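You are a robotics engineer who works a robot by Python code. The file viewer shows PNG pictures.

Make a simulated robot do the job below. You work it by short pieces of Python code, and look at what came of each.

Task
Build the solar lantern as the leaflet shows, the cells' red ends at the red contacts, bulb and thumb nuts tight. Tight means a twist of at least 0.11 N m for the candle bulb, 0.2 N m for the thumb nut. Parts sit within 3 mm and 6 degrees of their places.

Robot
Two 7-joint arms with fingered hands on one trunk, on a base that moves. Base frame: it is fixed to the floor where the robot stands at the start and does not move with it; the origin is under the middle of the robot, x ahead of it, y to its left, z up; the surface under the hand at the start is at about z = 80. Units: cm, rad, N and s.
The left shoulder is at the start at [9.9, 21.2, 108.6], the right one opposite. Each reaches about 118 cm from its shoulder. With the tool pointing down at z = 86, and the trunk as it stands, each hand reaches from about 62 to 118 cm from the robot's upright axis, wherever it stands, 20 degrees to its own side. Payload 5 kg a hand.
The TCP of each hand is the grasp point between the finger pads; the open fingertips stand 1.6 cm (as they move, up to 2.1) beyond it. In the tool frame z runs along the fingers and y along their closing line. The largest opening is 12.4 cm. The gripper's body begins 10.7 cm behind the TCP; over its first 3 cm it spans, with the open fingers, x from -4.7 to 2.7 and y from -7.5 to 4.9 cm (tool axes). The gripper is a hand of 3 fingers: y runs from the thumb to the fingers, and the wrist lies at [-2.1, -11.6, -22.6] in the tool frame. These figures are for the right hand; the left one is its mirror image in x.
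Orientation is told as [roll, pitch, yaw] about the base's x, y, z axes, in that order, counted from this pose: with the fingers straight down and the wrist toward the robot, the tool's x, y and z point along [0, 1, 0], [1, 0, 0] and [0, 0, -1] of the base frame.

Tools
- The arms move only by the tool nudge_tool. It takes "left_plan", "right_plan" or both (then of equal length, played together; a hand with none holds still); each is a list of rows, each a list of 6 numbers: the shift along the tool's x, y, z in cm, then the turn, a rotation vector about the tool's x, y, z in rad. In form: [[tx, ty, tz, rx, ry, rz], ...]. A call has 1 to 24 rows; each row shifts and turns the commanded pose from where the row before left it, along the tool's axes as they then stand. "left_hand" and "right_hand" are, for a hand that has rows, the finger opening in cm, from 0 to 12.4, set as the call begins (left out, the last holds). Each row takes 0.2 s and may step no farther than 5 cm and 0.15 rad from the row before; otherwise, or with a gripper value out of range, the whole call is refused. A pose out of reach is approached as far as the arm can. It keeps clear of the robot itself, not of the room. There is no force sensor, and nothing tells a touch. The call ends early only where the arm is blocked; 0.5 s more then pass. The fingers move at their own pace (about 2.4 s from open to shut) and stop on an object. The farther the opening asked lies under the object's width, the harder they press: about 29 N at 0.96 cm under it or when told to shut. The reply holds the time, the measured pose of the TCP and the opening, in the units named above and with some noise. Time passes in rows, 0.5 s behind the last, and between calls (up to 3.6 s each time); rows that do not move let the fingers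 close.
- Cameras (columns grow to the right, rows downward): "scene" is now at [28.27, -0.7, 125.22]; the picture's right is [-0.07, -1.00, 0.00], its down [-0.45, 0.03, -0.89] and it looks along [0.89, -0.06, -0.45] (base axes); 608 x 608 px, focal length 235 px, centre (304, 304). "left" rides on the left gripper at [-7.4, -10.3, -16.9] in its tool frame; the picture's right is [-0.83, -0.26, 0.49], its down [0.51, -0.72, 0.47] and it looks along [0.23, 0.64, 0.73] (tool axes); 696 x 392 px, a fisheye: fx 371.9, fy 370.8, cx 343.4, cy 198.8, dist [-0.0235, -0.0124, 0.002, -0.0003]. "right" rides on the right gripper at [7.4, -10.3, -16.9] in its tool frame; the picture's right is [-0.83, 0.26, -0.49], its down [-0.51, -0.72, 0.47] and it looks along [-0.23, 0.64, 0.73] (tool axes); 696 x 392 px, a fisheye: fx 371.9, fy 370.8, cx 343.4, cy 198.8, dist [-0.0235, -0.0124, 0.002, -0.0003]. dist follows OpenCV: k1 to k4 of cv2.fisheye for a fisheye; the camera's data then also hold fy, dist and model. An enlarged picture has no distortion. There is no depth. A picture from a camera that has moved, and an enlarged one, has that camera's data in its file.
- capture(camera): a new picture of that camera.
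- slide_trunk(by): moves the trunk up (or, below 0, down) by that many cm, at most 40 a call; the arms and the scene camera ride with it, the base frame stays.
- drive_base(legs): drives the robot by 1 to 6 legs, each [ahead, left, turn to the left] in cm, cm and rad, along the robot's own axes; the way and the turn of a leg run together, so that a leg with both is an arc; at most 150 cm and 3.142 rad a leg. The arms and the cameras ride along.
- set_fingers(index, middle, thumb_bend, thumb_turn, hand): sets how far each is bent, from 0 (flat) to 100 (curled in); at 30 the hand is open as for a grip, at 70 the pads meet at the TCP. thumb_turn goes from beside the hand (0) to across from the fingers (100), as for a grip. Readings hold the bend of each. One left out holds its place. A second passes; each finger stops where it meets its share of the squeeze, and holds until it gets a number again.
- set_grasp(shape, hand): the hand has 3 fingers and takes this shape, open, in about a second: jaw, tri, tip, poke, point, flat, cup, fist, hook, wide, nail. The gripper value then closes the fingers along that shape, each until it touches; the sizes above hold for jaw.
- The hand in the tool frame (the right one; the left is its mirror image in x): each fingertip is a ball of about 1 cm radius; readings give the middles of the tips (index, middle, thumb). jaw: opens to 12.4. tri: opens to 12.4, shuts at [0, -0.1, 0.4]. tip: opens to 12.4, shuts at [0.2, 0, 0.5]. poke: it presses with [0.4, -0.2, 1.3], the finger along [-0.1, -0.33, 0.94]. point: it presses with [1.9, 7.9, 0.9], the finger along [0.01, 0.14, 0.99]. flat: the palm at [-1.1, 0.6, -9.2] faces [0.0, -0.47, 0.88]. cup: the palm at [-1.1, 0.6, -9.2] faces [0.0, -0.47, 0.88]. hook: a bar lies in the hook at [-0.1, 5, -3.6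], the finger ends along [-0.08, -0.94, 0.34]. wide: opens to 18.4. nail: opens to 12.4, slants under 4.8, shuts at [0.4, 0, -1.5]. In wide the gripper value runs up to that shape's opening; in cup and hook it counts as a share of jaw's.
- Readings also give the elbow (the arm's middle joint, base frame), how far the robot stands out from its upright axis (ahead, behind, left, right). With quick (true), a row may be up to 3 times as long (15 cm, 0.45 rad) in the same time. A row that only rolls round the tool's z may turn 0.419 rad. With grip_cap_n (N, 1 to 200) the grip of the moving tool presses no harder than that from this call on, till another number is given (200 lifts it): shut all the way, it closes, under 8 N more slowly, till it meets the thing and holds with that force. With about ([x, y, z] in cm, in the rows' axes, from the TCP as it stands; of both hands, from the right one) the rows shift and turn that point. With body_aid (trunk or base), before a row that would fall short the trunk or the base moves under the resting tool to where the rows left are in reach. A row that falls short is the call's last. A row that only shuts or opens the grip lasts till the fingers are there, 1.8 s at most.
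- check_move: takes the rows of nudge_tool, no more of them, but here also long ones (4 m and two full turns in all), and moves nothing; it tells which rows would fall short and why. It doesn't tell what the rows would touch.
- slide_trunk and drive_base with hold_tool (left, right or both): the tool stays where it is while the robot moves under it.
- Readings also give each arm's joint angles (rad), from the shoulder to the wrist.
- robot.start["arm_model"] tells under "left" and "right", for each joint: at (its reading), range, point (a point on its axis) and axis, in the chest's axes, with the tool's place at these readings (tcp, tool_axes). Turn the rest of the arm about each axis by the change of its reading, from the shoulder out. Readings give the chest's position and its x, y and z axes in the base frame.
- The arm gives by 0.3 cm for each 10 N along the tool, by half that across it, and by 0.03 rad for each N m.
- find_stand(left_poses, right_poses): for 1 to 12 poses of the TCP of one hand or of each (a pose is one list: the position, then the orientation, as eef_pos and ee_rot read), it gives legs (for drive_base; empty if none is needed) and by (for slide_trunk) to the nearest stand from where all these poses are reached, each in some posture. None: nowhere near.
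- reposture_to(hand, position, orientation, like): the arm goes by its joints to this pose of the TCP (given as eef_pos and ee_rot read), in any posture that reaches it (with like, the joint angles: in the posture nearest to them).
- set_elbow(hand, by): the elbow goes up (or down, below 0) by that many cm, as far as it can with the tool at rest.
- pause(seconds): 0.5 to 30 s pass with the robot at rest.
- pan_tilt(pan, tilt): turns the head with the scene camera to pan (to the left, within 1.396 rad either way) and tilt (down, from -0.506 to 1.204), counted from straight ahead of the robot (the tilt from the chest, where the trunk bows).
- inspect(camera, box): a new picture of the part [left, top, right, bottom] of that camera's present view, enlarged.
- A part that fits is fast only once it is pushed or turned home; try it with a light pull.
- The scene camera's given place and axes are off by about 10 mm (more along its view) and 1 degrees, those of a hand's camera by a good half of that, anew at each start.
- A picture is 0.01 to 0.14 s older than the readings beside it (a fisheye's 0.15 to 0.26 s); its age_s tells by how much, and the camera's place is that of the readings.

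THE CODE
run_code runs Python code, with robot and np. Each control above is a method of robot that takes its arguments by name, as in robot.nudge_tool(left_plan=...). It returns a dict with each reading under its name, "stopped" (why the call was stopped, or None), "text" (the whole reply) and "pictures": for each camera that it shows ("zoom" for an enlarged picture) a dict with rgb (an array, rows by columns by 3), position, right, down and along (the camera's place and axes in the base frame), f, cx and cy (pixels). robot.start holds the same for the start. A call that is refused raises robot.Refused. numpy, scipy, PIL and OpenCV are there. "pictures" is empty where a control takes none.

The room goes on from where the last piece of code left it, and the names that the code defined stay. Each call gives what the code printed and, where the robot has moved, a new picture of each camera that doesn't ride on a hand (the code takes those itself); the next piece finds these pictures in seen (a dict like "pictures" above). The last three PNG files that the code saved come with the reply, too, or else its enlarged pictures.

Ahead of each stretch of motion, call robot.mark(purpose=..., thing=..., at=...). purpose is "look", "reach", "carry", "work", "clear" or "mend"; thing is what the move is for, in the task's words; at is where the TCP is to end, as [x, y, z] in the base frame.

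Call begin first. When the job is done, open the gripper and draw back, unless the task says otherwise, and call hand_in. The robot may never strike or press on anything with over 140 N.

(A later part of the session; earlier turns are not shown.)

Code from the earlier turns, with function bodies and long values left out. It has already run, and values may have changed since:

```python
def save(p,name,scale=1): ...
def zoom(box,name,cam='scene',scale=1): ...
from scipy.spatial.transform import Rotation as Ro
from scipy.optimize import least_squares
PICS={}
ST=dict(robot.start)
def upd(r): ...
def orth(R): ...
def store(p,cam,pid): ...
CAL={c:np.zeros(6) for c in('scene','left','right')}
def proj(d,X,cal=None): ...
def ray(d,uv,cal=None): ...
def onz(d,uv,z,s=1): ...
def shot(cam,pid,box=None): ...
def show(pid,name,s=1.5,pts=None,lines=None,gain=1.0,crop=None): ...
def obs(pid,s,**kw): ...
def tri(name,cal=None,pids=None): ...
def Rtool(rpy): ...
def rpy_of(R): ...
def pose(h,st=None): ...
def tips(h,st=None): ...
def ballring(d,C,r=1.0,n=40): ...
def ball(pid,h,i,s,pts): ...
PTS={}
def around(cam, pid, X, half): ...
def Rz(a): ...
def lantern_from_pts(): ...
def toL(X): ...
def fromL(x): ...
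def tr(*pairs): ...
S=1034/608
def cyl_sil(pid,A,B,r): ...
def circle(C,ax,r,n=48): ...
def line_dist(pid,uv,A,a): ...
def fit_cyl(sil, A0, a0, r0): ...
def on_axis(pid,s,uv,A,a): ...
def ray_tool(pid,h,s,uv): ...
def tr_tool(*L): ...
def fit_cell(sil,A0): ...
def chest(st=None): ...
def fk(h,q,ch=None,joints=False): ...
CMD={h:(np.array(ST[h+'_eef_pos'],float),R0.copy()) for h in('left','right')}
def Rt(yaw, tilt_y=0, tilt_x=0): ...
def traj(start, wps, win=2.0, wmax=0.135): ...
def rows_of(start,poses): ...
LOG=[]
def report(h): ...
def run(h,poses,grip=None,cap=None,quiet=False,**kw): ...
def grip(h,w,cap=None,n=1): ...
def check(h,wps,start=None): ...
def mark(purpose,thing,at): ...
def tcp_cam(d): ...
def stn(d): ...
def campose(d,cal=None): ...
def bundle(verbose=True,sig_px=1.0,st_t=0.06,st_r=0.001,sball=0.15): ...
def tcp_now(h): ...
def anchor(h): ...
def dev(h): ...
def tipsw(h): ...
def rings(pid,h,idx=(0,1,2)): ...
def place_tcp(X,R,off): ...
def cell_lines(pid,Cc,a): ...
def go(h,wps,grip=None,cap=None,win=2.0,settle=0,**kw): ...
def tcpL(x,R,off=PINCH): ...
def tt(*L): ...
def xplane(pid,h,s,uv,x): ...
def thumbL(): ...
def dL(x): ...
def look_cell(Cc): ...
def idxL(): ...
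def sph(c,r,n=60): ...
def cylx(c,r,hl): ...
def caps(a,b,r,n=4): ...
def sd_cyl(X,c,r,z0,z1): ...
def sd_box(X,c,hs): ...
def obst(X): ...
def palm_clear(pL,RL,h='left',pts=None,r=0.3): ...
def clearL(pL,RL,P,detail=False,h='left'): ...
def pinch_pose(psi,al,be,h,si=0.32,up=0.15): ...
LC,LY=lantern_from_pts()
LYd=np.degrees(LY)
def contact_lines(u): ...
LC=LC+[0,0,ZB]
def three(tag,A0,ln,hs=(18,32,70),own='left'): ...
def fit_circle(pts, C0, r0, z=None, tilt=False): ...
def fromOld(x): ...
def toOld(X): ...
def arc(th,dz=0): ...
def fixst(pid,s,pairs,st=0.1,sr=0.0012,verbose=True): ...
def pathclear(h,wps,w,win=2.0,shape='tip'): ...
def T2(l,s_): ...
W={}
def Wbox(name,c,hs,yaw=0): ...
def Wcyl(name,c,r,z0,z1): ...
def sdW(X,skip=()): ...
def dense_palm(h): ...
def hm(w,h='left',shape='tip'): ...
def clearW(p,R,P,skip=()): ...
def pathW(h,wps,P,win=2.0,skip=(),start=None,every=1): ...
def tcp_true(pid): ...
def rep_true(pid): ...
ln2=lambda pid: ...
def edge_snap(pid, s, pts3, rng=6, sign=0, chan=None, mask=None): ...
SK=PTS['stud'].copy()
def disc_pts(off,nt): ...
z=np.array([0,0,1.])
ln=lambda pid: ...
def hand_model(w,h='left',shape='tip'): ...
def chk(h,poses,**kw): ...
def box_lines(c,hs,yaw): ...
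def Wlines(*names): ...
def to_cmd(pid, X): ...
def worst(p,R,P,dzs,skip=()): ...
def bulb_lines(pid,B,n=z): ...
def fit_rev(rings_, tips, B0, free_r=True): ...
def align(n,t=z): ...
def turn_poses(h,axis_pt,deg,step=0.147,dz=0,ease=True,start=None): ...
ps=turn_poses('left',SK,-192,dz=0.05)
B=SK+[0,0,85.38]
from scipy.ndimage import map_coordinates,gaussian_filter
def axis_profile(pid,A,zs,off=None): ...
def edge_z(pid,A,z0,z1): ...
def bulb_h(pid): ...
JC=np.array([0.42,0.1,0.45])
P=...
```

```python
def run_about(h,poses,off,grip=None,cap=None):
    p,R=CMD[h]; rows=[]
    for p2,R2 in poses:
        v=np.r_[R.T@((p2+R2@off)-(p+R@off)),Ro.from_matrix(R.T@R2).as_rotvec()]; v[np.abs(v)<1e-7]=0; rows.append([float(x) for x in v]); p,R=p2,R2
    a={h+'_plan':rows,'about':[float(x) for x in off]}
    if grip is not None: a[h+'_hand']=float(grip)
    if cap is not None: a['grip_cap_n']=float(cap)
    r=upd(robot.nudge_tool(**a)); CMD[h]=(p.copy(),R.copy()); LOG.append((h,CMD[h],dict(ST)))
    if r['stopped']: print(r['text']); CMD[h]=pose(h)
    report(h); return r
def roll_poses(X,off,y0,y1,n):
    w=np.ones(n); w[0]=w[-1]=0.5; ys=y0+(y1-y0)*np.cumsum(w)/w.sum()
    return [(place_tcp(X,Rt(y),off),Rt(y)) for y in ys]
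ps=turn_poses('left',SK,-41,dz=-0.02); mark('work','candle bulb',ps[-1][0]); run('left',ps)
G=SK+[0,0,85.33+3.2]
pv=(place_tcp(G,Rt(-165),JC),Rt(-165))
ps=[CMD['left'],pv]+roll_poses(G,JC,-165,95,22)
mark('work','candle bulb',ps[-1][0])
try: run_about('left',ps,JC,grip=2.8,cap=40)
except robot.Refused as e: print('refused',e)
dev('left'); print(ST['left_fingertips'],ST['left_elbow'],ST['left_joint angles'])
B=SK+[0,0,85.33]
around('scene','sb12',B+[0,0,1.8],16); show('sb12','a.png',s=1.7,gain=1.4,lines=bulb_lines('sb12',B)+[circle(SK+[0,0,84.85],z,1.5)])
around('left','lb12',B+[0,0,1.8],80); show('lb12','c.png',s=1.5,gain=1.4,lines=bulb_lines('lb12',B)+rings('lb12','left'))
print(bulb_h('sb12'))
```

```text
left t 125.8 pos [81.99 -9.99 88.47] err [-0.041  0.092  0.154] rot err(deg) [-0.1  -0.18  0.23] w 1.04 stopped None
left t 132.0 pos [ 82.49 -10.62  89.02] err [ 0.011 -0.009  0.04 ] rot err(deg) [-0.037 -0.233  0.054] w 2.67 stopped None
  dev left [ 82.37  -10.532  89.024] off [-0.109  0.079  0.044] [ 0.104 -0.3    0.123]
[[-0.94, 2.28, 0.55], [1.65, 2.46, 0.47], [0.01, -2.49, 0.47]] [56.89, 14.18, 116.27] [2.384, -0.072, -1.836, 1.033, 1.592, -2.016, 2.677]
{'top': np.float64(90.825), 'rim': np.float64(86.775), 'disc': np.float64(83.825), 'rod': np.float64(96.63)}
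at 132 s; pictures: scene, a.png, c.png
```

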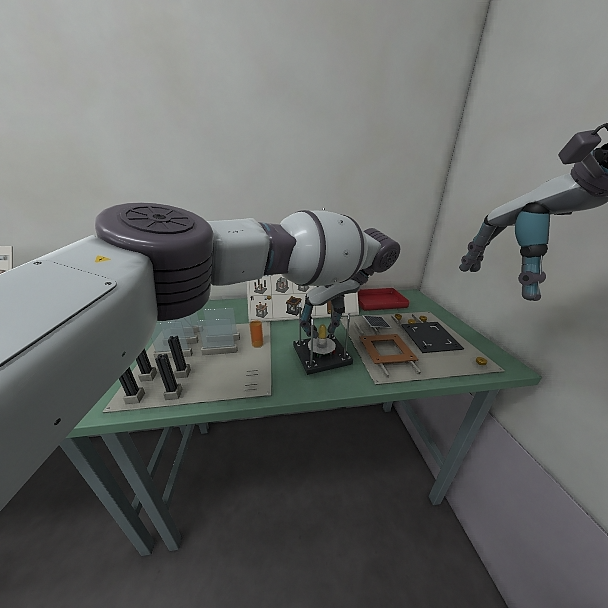

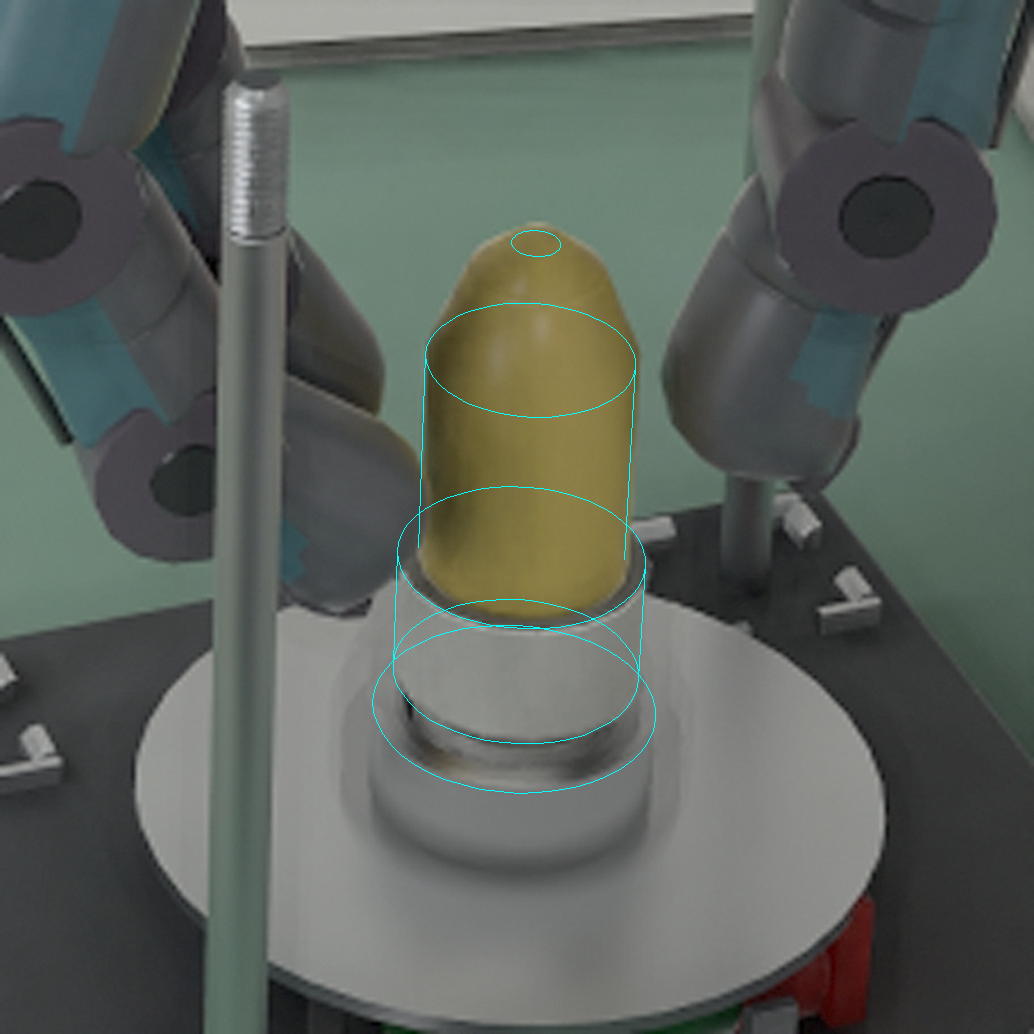

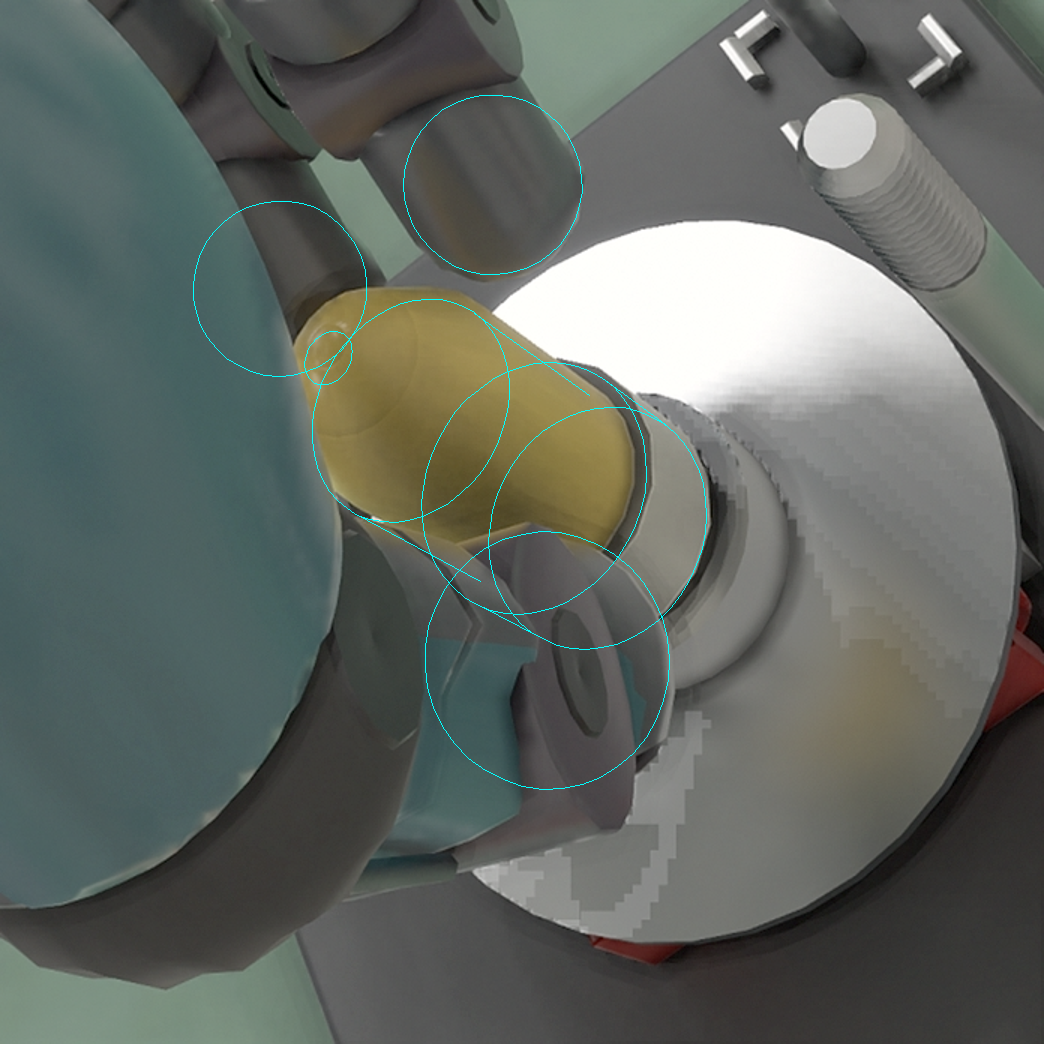

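```python
def bulb_stroke(y0,y1,cap=12):
    ps=[CMD['left']]+roll_poses(G,JC,y0,y1,23)
    mark('work','candle bulb',ps[-1][0]); run_about('left',ps,JC,grip=0,cap=cap)
    print(ST['left_fingertips'],ST['left_elbow'],ST['left_joint angles'],ST['chest position'])
def bulb_back(y0,y1):
    ps=[CMD['left']]+roll_poses(G,JC,y0,y1,22)
    mark('work','candle bulb',ps[-1][0]); run_about('left',ps,JC,grip=2.8,cap=40)
def bulb_look(t,zb):
    B=SK+[0,0,zb]
    around('scene','sb'+t,SK+[0,0,87.1],16); show('sb'+t,'a.png',s=1.7,gain=1.4,lines=bulb_lines('sb'+t,B)+[circle(SK+[0,0,84.85],z,1.5)])
    around('left','lb'+t,SK+[0,0,87.1],70); show('lb'+t,'c.png',s=1.5,gain=1.4)
    print(bulb_h('sb'+t))
bulb_stroke(95,-170)
bulb_look('13',85.24)
```

```text
left t 137.6 pos [ 82.06 -10.07  88.98] err [-0.017  0.047  0.   ] rot err(deg) [-0.564 -0.1    0.118] w 1.14 stopped None
[[-0.86, 1.26, 0.52], [1.6, 1.5, 0.45], [-0.02, -1.81, 0.3]] [57.42, 15.6, 109.53] [2.217, -0.04, -1.513, 0.654, 2.073, -2.002, -2.142] [8.37, 0.06, 109.82]
{'top': np.float64(91.08), 'rim': np.float64(86.65), 'disc': np.float64(83.815), 'rod': np.float64(96.565)}
at 138 s; pictures: scene, a.png, c.png
```

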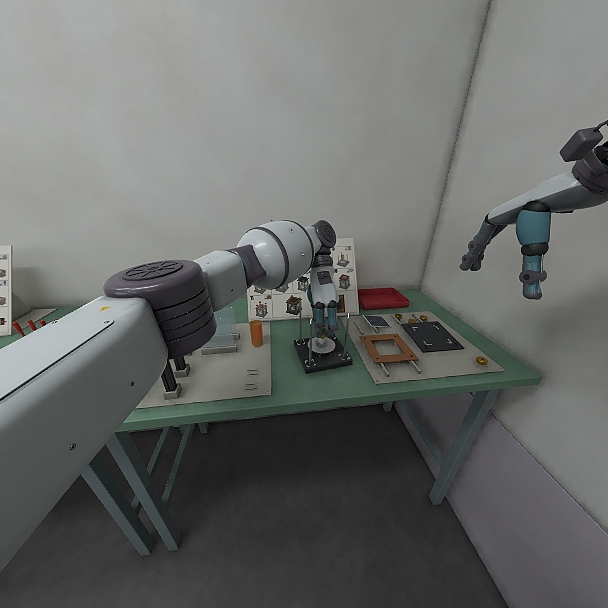

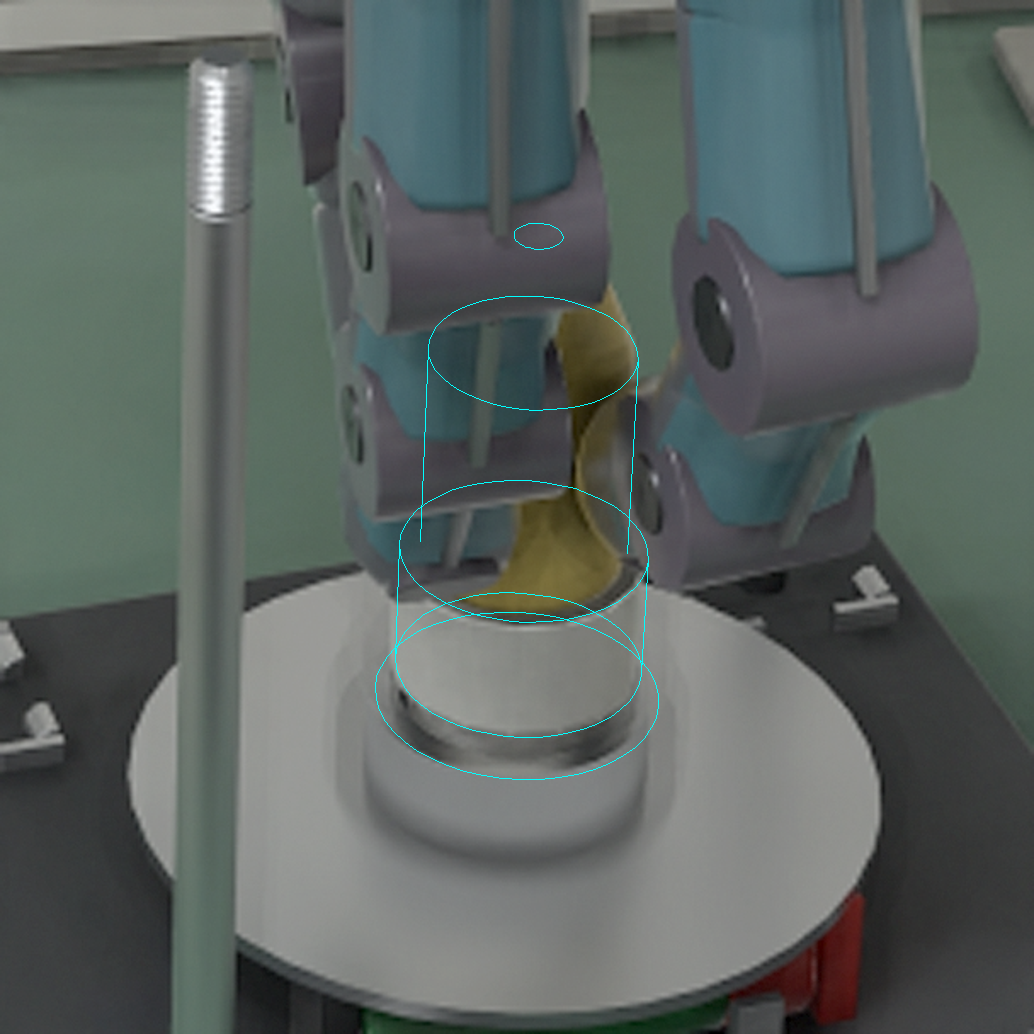

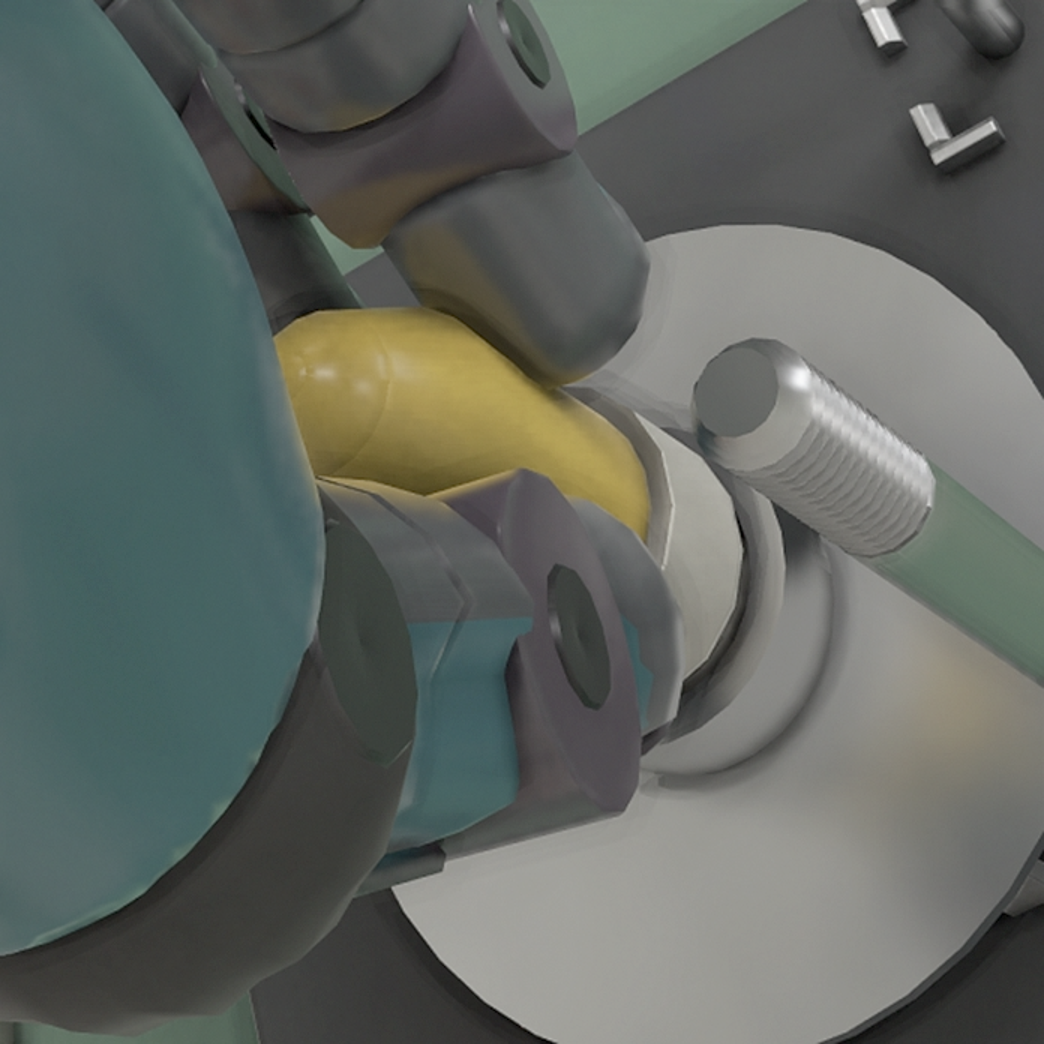

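```python
def base_lines(pid,zt=14.27):
    c=[fromL([a*6.7,b*6.7,0]) for a,b in((-1,-1),(-1,1),(1,1),(1,-1),(-1,-1))]
    return [c]+sum([cyl_sil(pid,fromL([a,b,0]),fromL([a,b,zt]),0.3) for a in(-5,5) for b in(-5,5)],[])
around('scene','sm1',LC+[0,0,6],40); show('sm1','a.png',s=1.7,gain=1.4,lines=base_lines('sm1'))
around('right','rm1',LC+[0,0,6],70); show('rm1','b.png',s=1.5,gain=1.4,lines=base_lines('rm1'))
show('sq9','c.png',s=1.7,gain=1.4,lines=base_lines('sq9'))
for k in('NL','NR','FL','FR'): print(k,toL(PTS['t'+k]),toL(PTS['c'+k]))
```

```text
NL [-5.007  4.987 14.24 ] [-6.667  6.699 -0.1  ]
NR [-4.994 -4.993 14.27 ] [-6.61  -6.82  -0.092]
FL [ 5.012  4.997 14.24 ] [ 6.769  6.632 -0.105]
FR [ 4.989 -4.991 14.254] [ 6.76  -6.782 -0.103]
at 138 s; pictures: a.png, b.png, c.png
```

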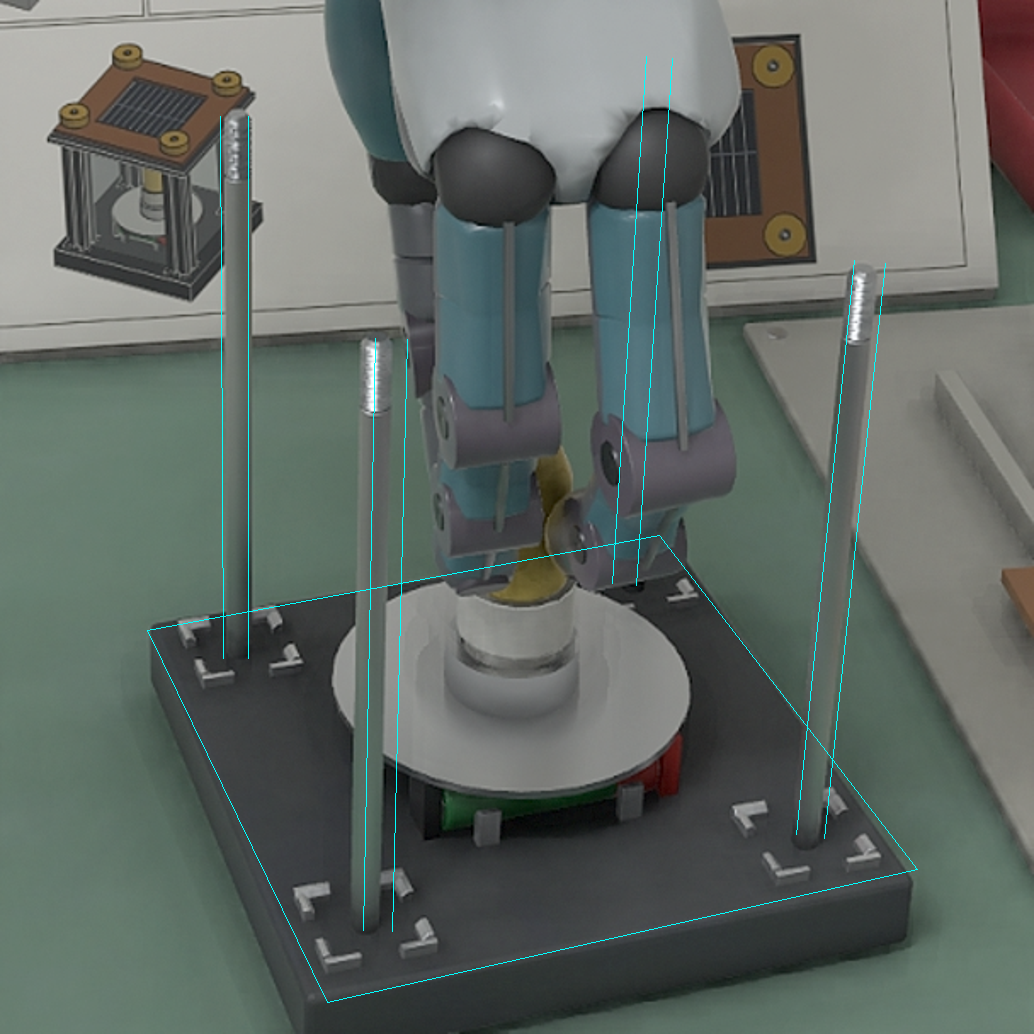

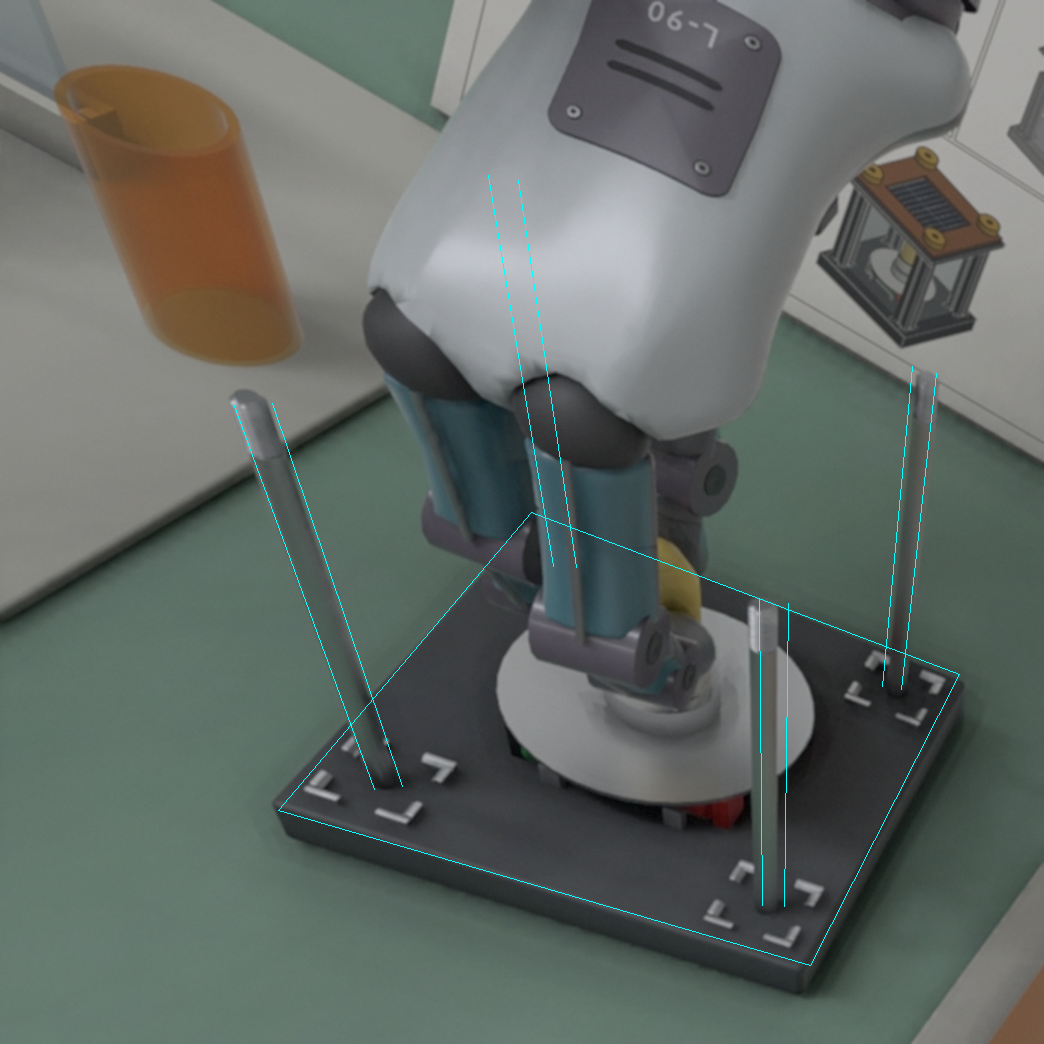

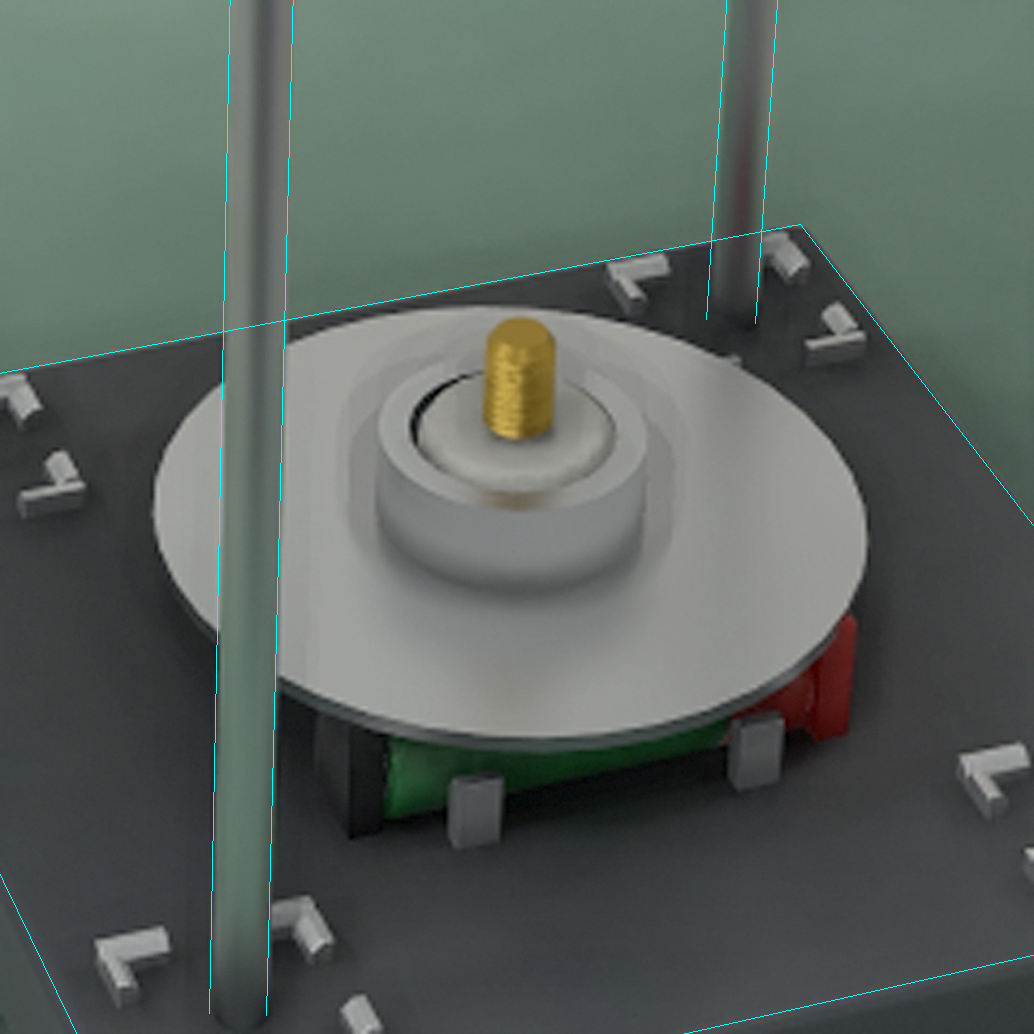

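```python
def set_lantern(c,yaw):
    global LC,LY,LYd,SK
    LC=np.array([c[0],c[1],82.0]); LY=float(yaw); LYd=np.degrees(LY); SK=fromL([0.03,-0.02,0])*[1,1,0]
    for k,(a,b) in RODS.items(): Wcyl('rod'+k,fromL([a,b,0]),0.3,82,96.3); TIP[k]=fromL([a,b,14.26])
    for k in('socket','stud','refl','collar'):
        if k in W: W[k]=('cyl',SK[:2].copy())+W[k][2:]
RODS={'NL':(-5,5),'NR':(-5,-5),'FL':(5,5),'FR':(5,-5)}; TIP={}
LC_old,LY_old=LC.copy(),LY
def fit_tips(obs_,free=()):
    # obs_: list of (pid,s,{name:px}) ; points are rod tips (or explicit lantern coords); cameras in free get a station shift
    def f(x):
        out=[]; R=Rz(x[2]); c=np.array([x[0],x[1],82.0])
        for j,(pid,s,D) in enumerate(obs_):
            cal=dict(CAL)
            if pid in free: k=3+3*free.index(pid); cal[stn(PICS[pid])]=np.r_[x[k:k+3],0,0,0]; out+=list(x[k:k+3]/0.1)
            for nm,uv in D.items():
                X=np.array([*RODS[nm],14.26]) if isinstance(nm,str) else np.array(nm,float)
                out+=list((proj(pid,c+R@X,cal)*s-uv)/1.0)
        return np.array(out)
    q=least_squares(f,[LC[0],LC[1],LY]+[0]*(3*len(free))); print('LC',q.x[:2],'yaw',np.degrees(q.x[2]),'shift',q.x[3:],'res',np.round(q.fun,1)); return q.x
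x=fit_tips([('sm1',S,{'FL':(237,114),'NL':(377,341),'NR':(864,267)}),('rm1',1.5,{'NL':(245,398),'NR':(763,606),'FR':(927,374)})],('rm1',))
set_lantern(x[:2],x[2])
def front(pid,r): 
    o,_=campose(PICS[pid]); d=(o-SK)*[1,1,0]; return SK+r*d/np.linalg.norm(d)
SKo=PTS['stud']*[1,1,0]
o,_=campose(PICS['sq9']); d=(o-SKo)*[1,1,0]; d/=np.linalg.norm(d)
print('stud foot',edge_z('sq9',SKo+0.39*d,84.7,85.2),'collar outer',edge_z('sq9',SKo+1.5*d,84.7,85.0),'disc',edge_z('sq9',SKo+4*d,83.62,83.95))
for pid,sk in(('sb10',SKo),('sb11',SKo),('sb12',SKo),('sb13',SK)): print(pid,'rim',edge_z(pid,sk+1.3*d,86.2,87.2),'bottom',edge_z(pid,sk+1.3*d,85.05,85.6),'disc',edge_z(pid,sk+4*d,83.62,83.95))
around('scene','sm2',SK+[0,0,85.2],8); show('sm2','a.png',s=1.7,gain=1.4,lines=[circle(SK+[0,0,84.85],z,1.5),circle(SK+[0,0,85.22],z,1.3)])
show('sm1','b.png',s=1.7,gain=1.4,lines=base_lines('sm1'))
```

```text
LC [ 81.967 -10.448] yaw 12.695196156910452 shift [ 0.047  0.083 -0.044] res [-1.4  0.9  1.6 -1.9 -0.3  1.5  0.5  0.8 -0.4  0.1 -0.5 -0.2 -1.3 -0.2  2. ]
stud foot 85.055 collar outer 84.88 disc 83.78
sb10 rim 86.835 bottom 85.465 disc 83.815
sb11 rim 86.79 bottom 85.405 disc 83.83
sb12 rim 86.775 bottom 85.4 disc 83.825
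sb13 rim 86.69 bottom 85.32 disc 83.865
at 138 s; pictures: a.png, b.png
```

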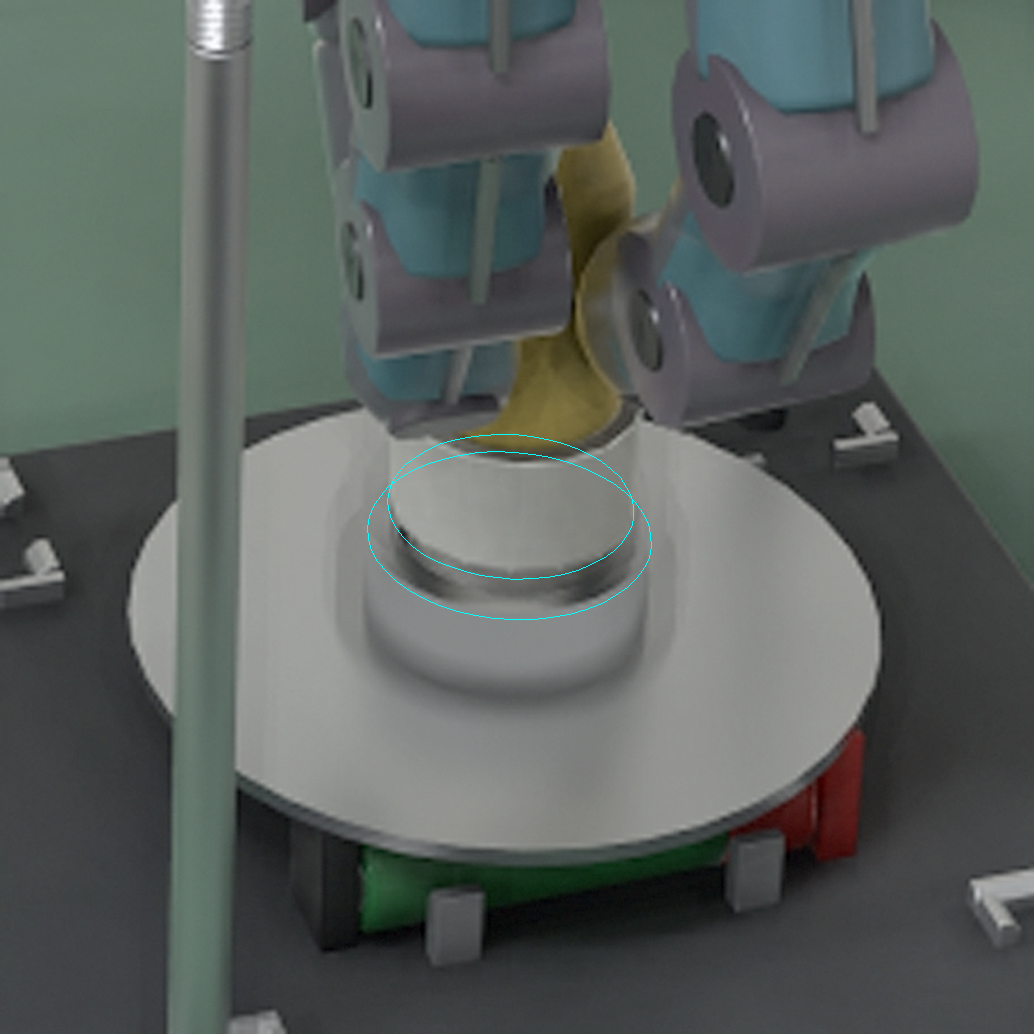

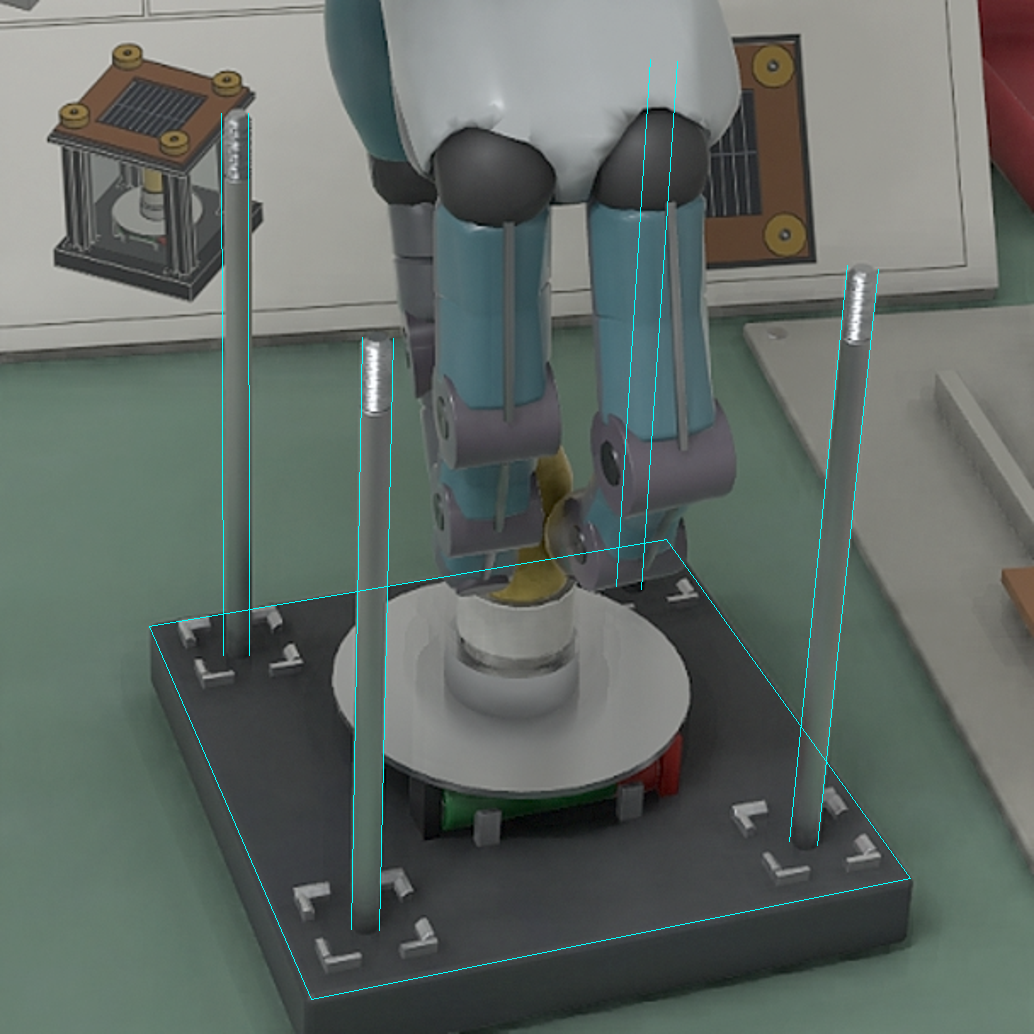

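```python
G=SK+[0,0,85.25+3.3]
def bulb_back(y0,y1):
    n=min(22,int(np.ceil(abs(np.radians(y1-y0))/0.2))+1)
    ps=[CMD['left'],(place_tcp(G,Rt(y0),JC),Rt(y0))]+roll_poses(G,JC,y0,y1,n)
    mark('work','candle bulb',ps[-1][0]); run_about('left',ps,JC,grip=2.8,cap=40)
def bulb_stroke(y0,y1,cap=12,press=0.33,step=0.166):
    G2=G-[0,0,press]; n=int(np.ceil(abs(np.radians(y1-y0))/step))+1
    ps=[CMD['left'],(place_tcp(G2,Rt(y0),JC),Rt(y0))]+roll_poses(G2,JC,y0,y1,n)
    mark('work','candle bulb',ps[-1][0]); run_about('left',ps,JC,grip=0,cap=cap)
    print(len(ps),ST['left_fingertips'],ST['left_elbow'],ST['left_joint angles'])
def rod_yaw(pid):
    # sideways offset (cm) of the near-left rod from its model, from the scene picture
    o,_=campose(PICS[pid]); out={}
    for k in('NL',):
        A=TIP[k]-[0,0,7]; d=(A-o)*[1,1,0]; d/=np.linalg.norm(d); n=np.array([-d[1],d[0],0]); ts=np.arange(-1.0,1.0,0.005)
        im=PICS[pid]['rgb'].astype(float); pr=0
        for dz in np.linspace(-2.5,-0.5,9):
            q=proj(pid,A+[0,0,dz]+ts[:,None]*n); pr=pr+np.stack([map_coordinates(im[...,c],[q[:,1]-0.5,q[:,0]-0.5],order=1) for c in range(3)],-1)
        g=np.linalg.norm(np.gradient(gaussian_filter(pr,(4,0)),axis=0),axis=1); sc=g[:-120]*g[120:]; out[k]=round(ts[sc.argmax()+60],3)
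    return out
def bulb_look(t):
    pid='sb'+t; around('scene',pid,SK+[0,0,87.1],16); show(pid,'a.png',s=1.7,gain=1.4,lines=base_lines(pid)+[circle(SK+[0,0,84.85],z,1.5)])
    around('left','lb'+t,SK+[0,0,87.1],70); show('lb'+t,'c.png',s=1.5,gain=1.4)
    f=lambda r:front(pid,r)
    print('rim',edge_z(pid,f(1.3),86.2,87.2),'bottom',edge_z(pid,f(1.3),85.0,85.6),'disc',edge_z(pid,f(4),83.62,83.95),'rod',rod_yaw(pid))
bulb_back(-170,62)
around('left','lb14a',SK+[0,0,87.1],70); show('lb14a','b.png',s=1.5,gain=1.4)
bulb_stroke(62,-137)
bulb_look('14')
```

```text
left t 143.9 pos [ 82.25 -10.57  89.02] err [-0.075  0.177  0.02 ] rot err(deg) [ 0.101 -0.054 -0.178] w 2.93 stopped None
left t 149.7 pos [ 81.81 -10.14  88.65] err [ 0.022 -0.054 -0.02 ] rot err(deg) [-0.738 -0.216 -0.221] w 1.34 stopped None
24 [[-0.88, 1.53, 0.52], [1.48, 1.48, 0.44], [-0.02, -1.58, 0.27]] [57.8, 24.77, 108.7] [2.201, 0.15, -1.496, 0.927, 2.18, -1.637, -1.583]
rim 86.605 bottom 85.24 disc 83.805 rod {'NL': np.float64(-0.03)}
at 150 s; pictures: scene, b.png, a.png, c.png
```

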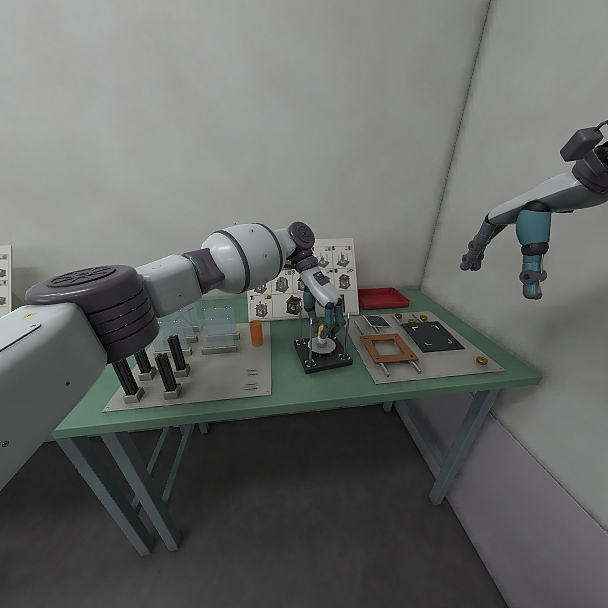

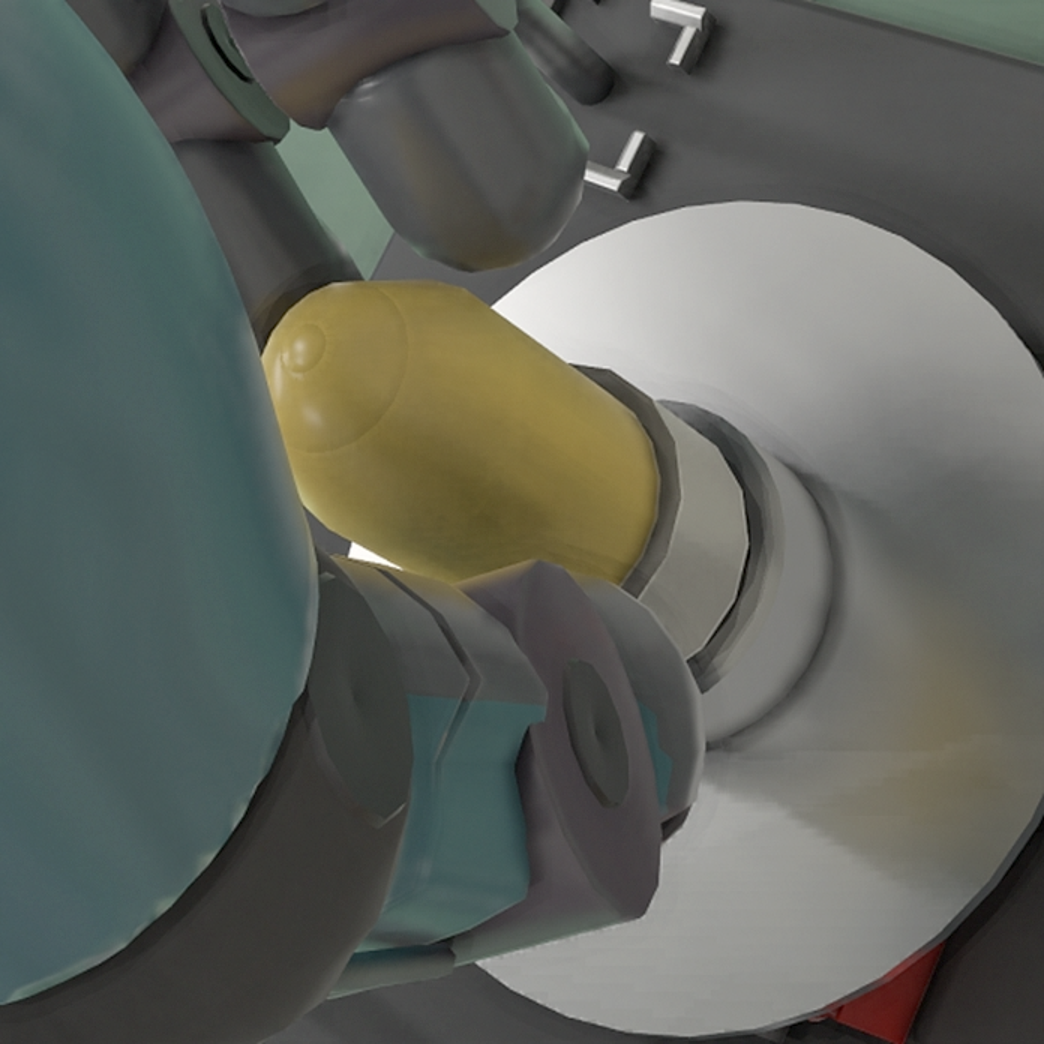

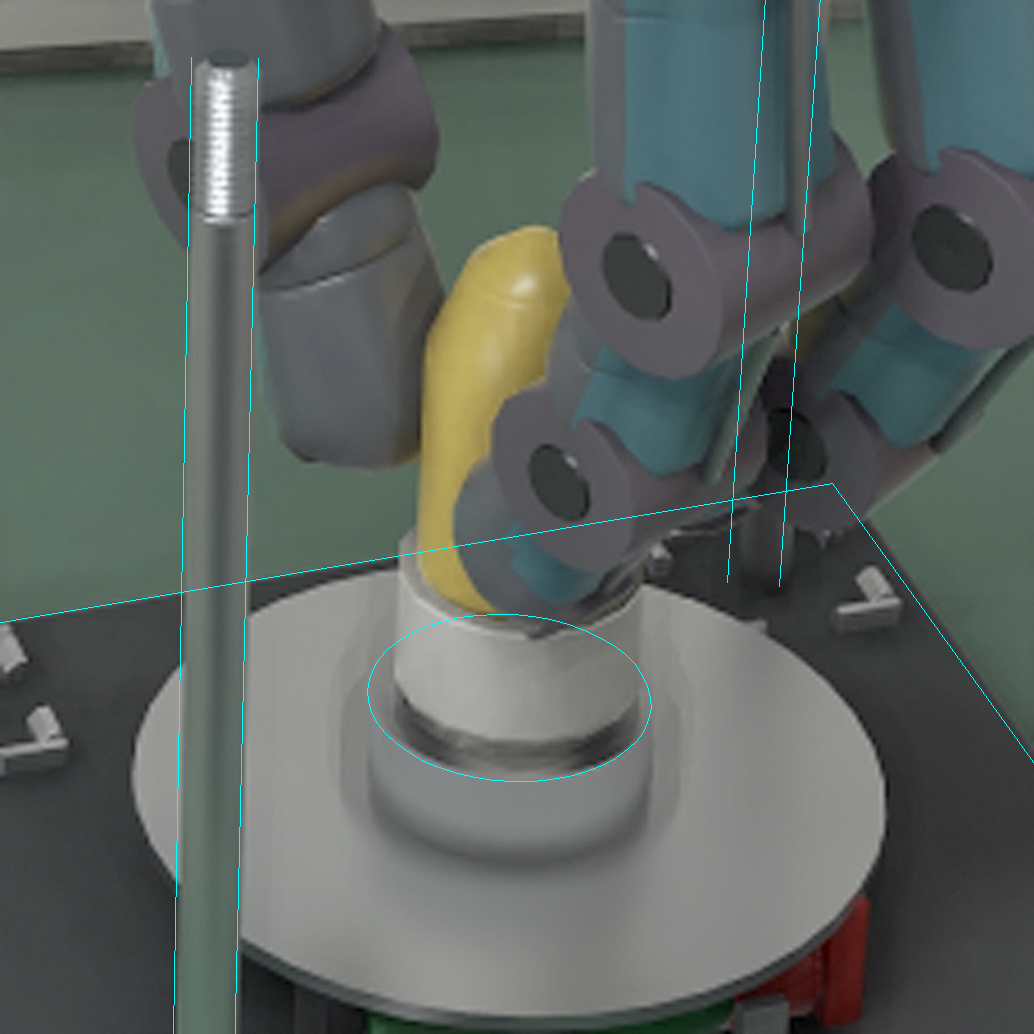

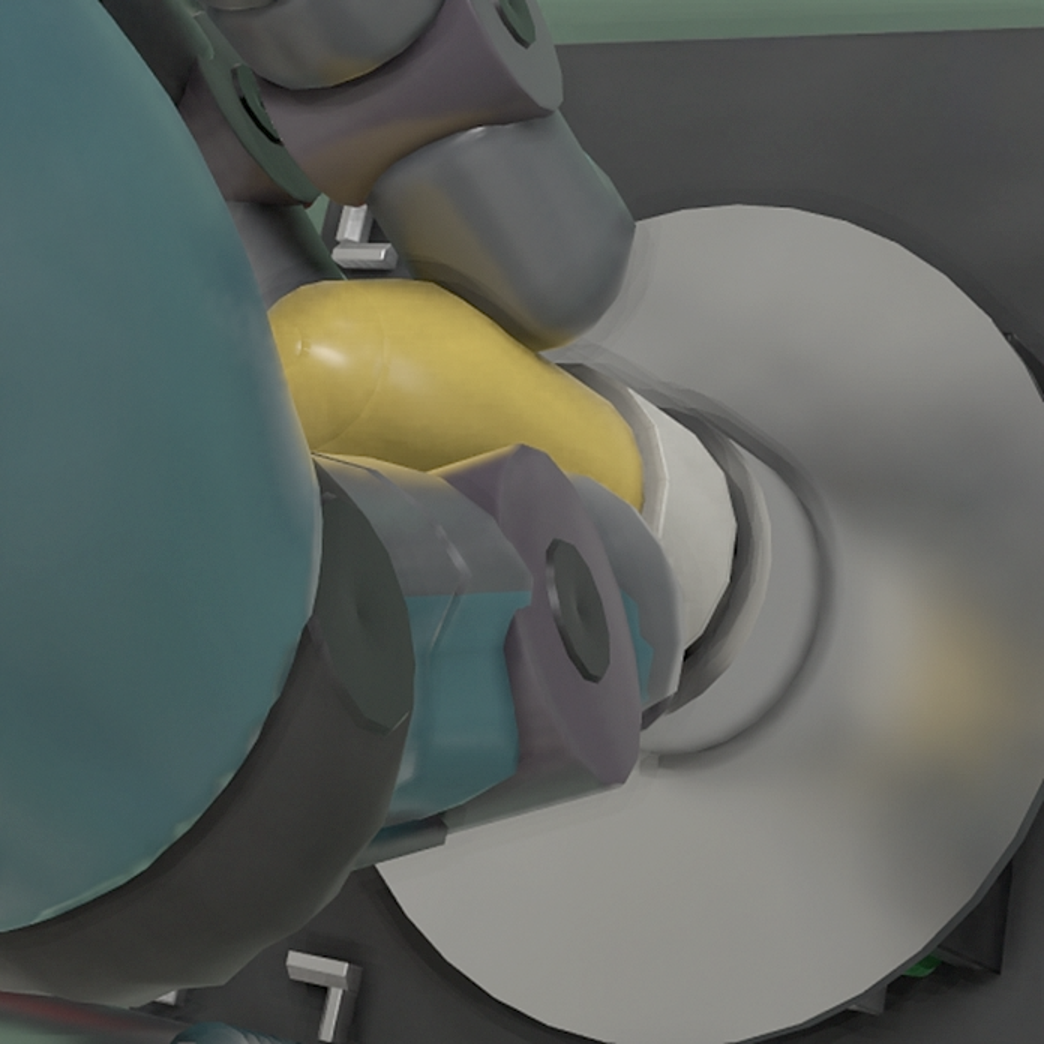

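```python
SKs=SK+[0,-0.03,0]
G=SKs+[0,0,85.2+3.35]
def bulb_stroke(y0,y1,cap=12,press=0.3,step=0.174):
    G2=G-[0,0,press]; n=int(np.ceil(abs(np.radians(y1-y0))/step))+1
    ps=[CMD['left']]*2+[(place_tcp(G2,Rt(y0),JC),Rt(y0))]+roll_poses(G2,JC,y0,y1,n)
    mark('work','candle bulb',ps[-1][0]); run_about('left',ps,JC,grip=0,cap=cap)
    print(len(ps),ST['left_fingertips'],ST['left_elbow'],ST['left_joint angles'])
bulb_back(-137,62)
around('left','lb15a',SK+[0,0,87.1],70); show('lb15a','b.png',s=1.5,gain=1.4)
bulb_stroke(62,-137)
bulb_look('15')
```

```text
left t 155.2 pos [ 82.23 -10.81  88.91] err [-0.095 -0.033 -0.09 ] rot err(deg) [ 0.128 -0.003  0.223] w 2.8 stopped None
left t 160.8 pos [ 81.66 -10.15  88.75] err [-0.128 -0.034  0.05 ] rot err(deg) [-0.654 -0.137 -0.451] w 1.05 stopped None
24 [[-0.82, 1.09, 0.59], [1.5, 1.5, 0.56], [0.01, -1.76, 0.3]] [57.68, 24.83, 108.94] [2.203, 0.152, -1.499, 0.93, 2.183, -1.641, -1.581]
rim 86.51 bottom 85.155 disc 83.79 rod {'NL': np.float64(-0.05)}
at 161 s; pictures: scene, b.png, a.png, c.png
```

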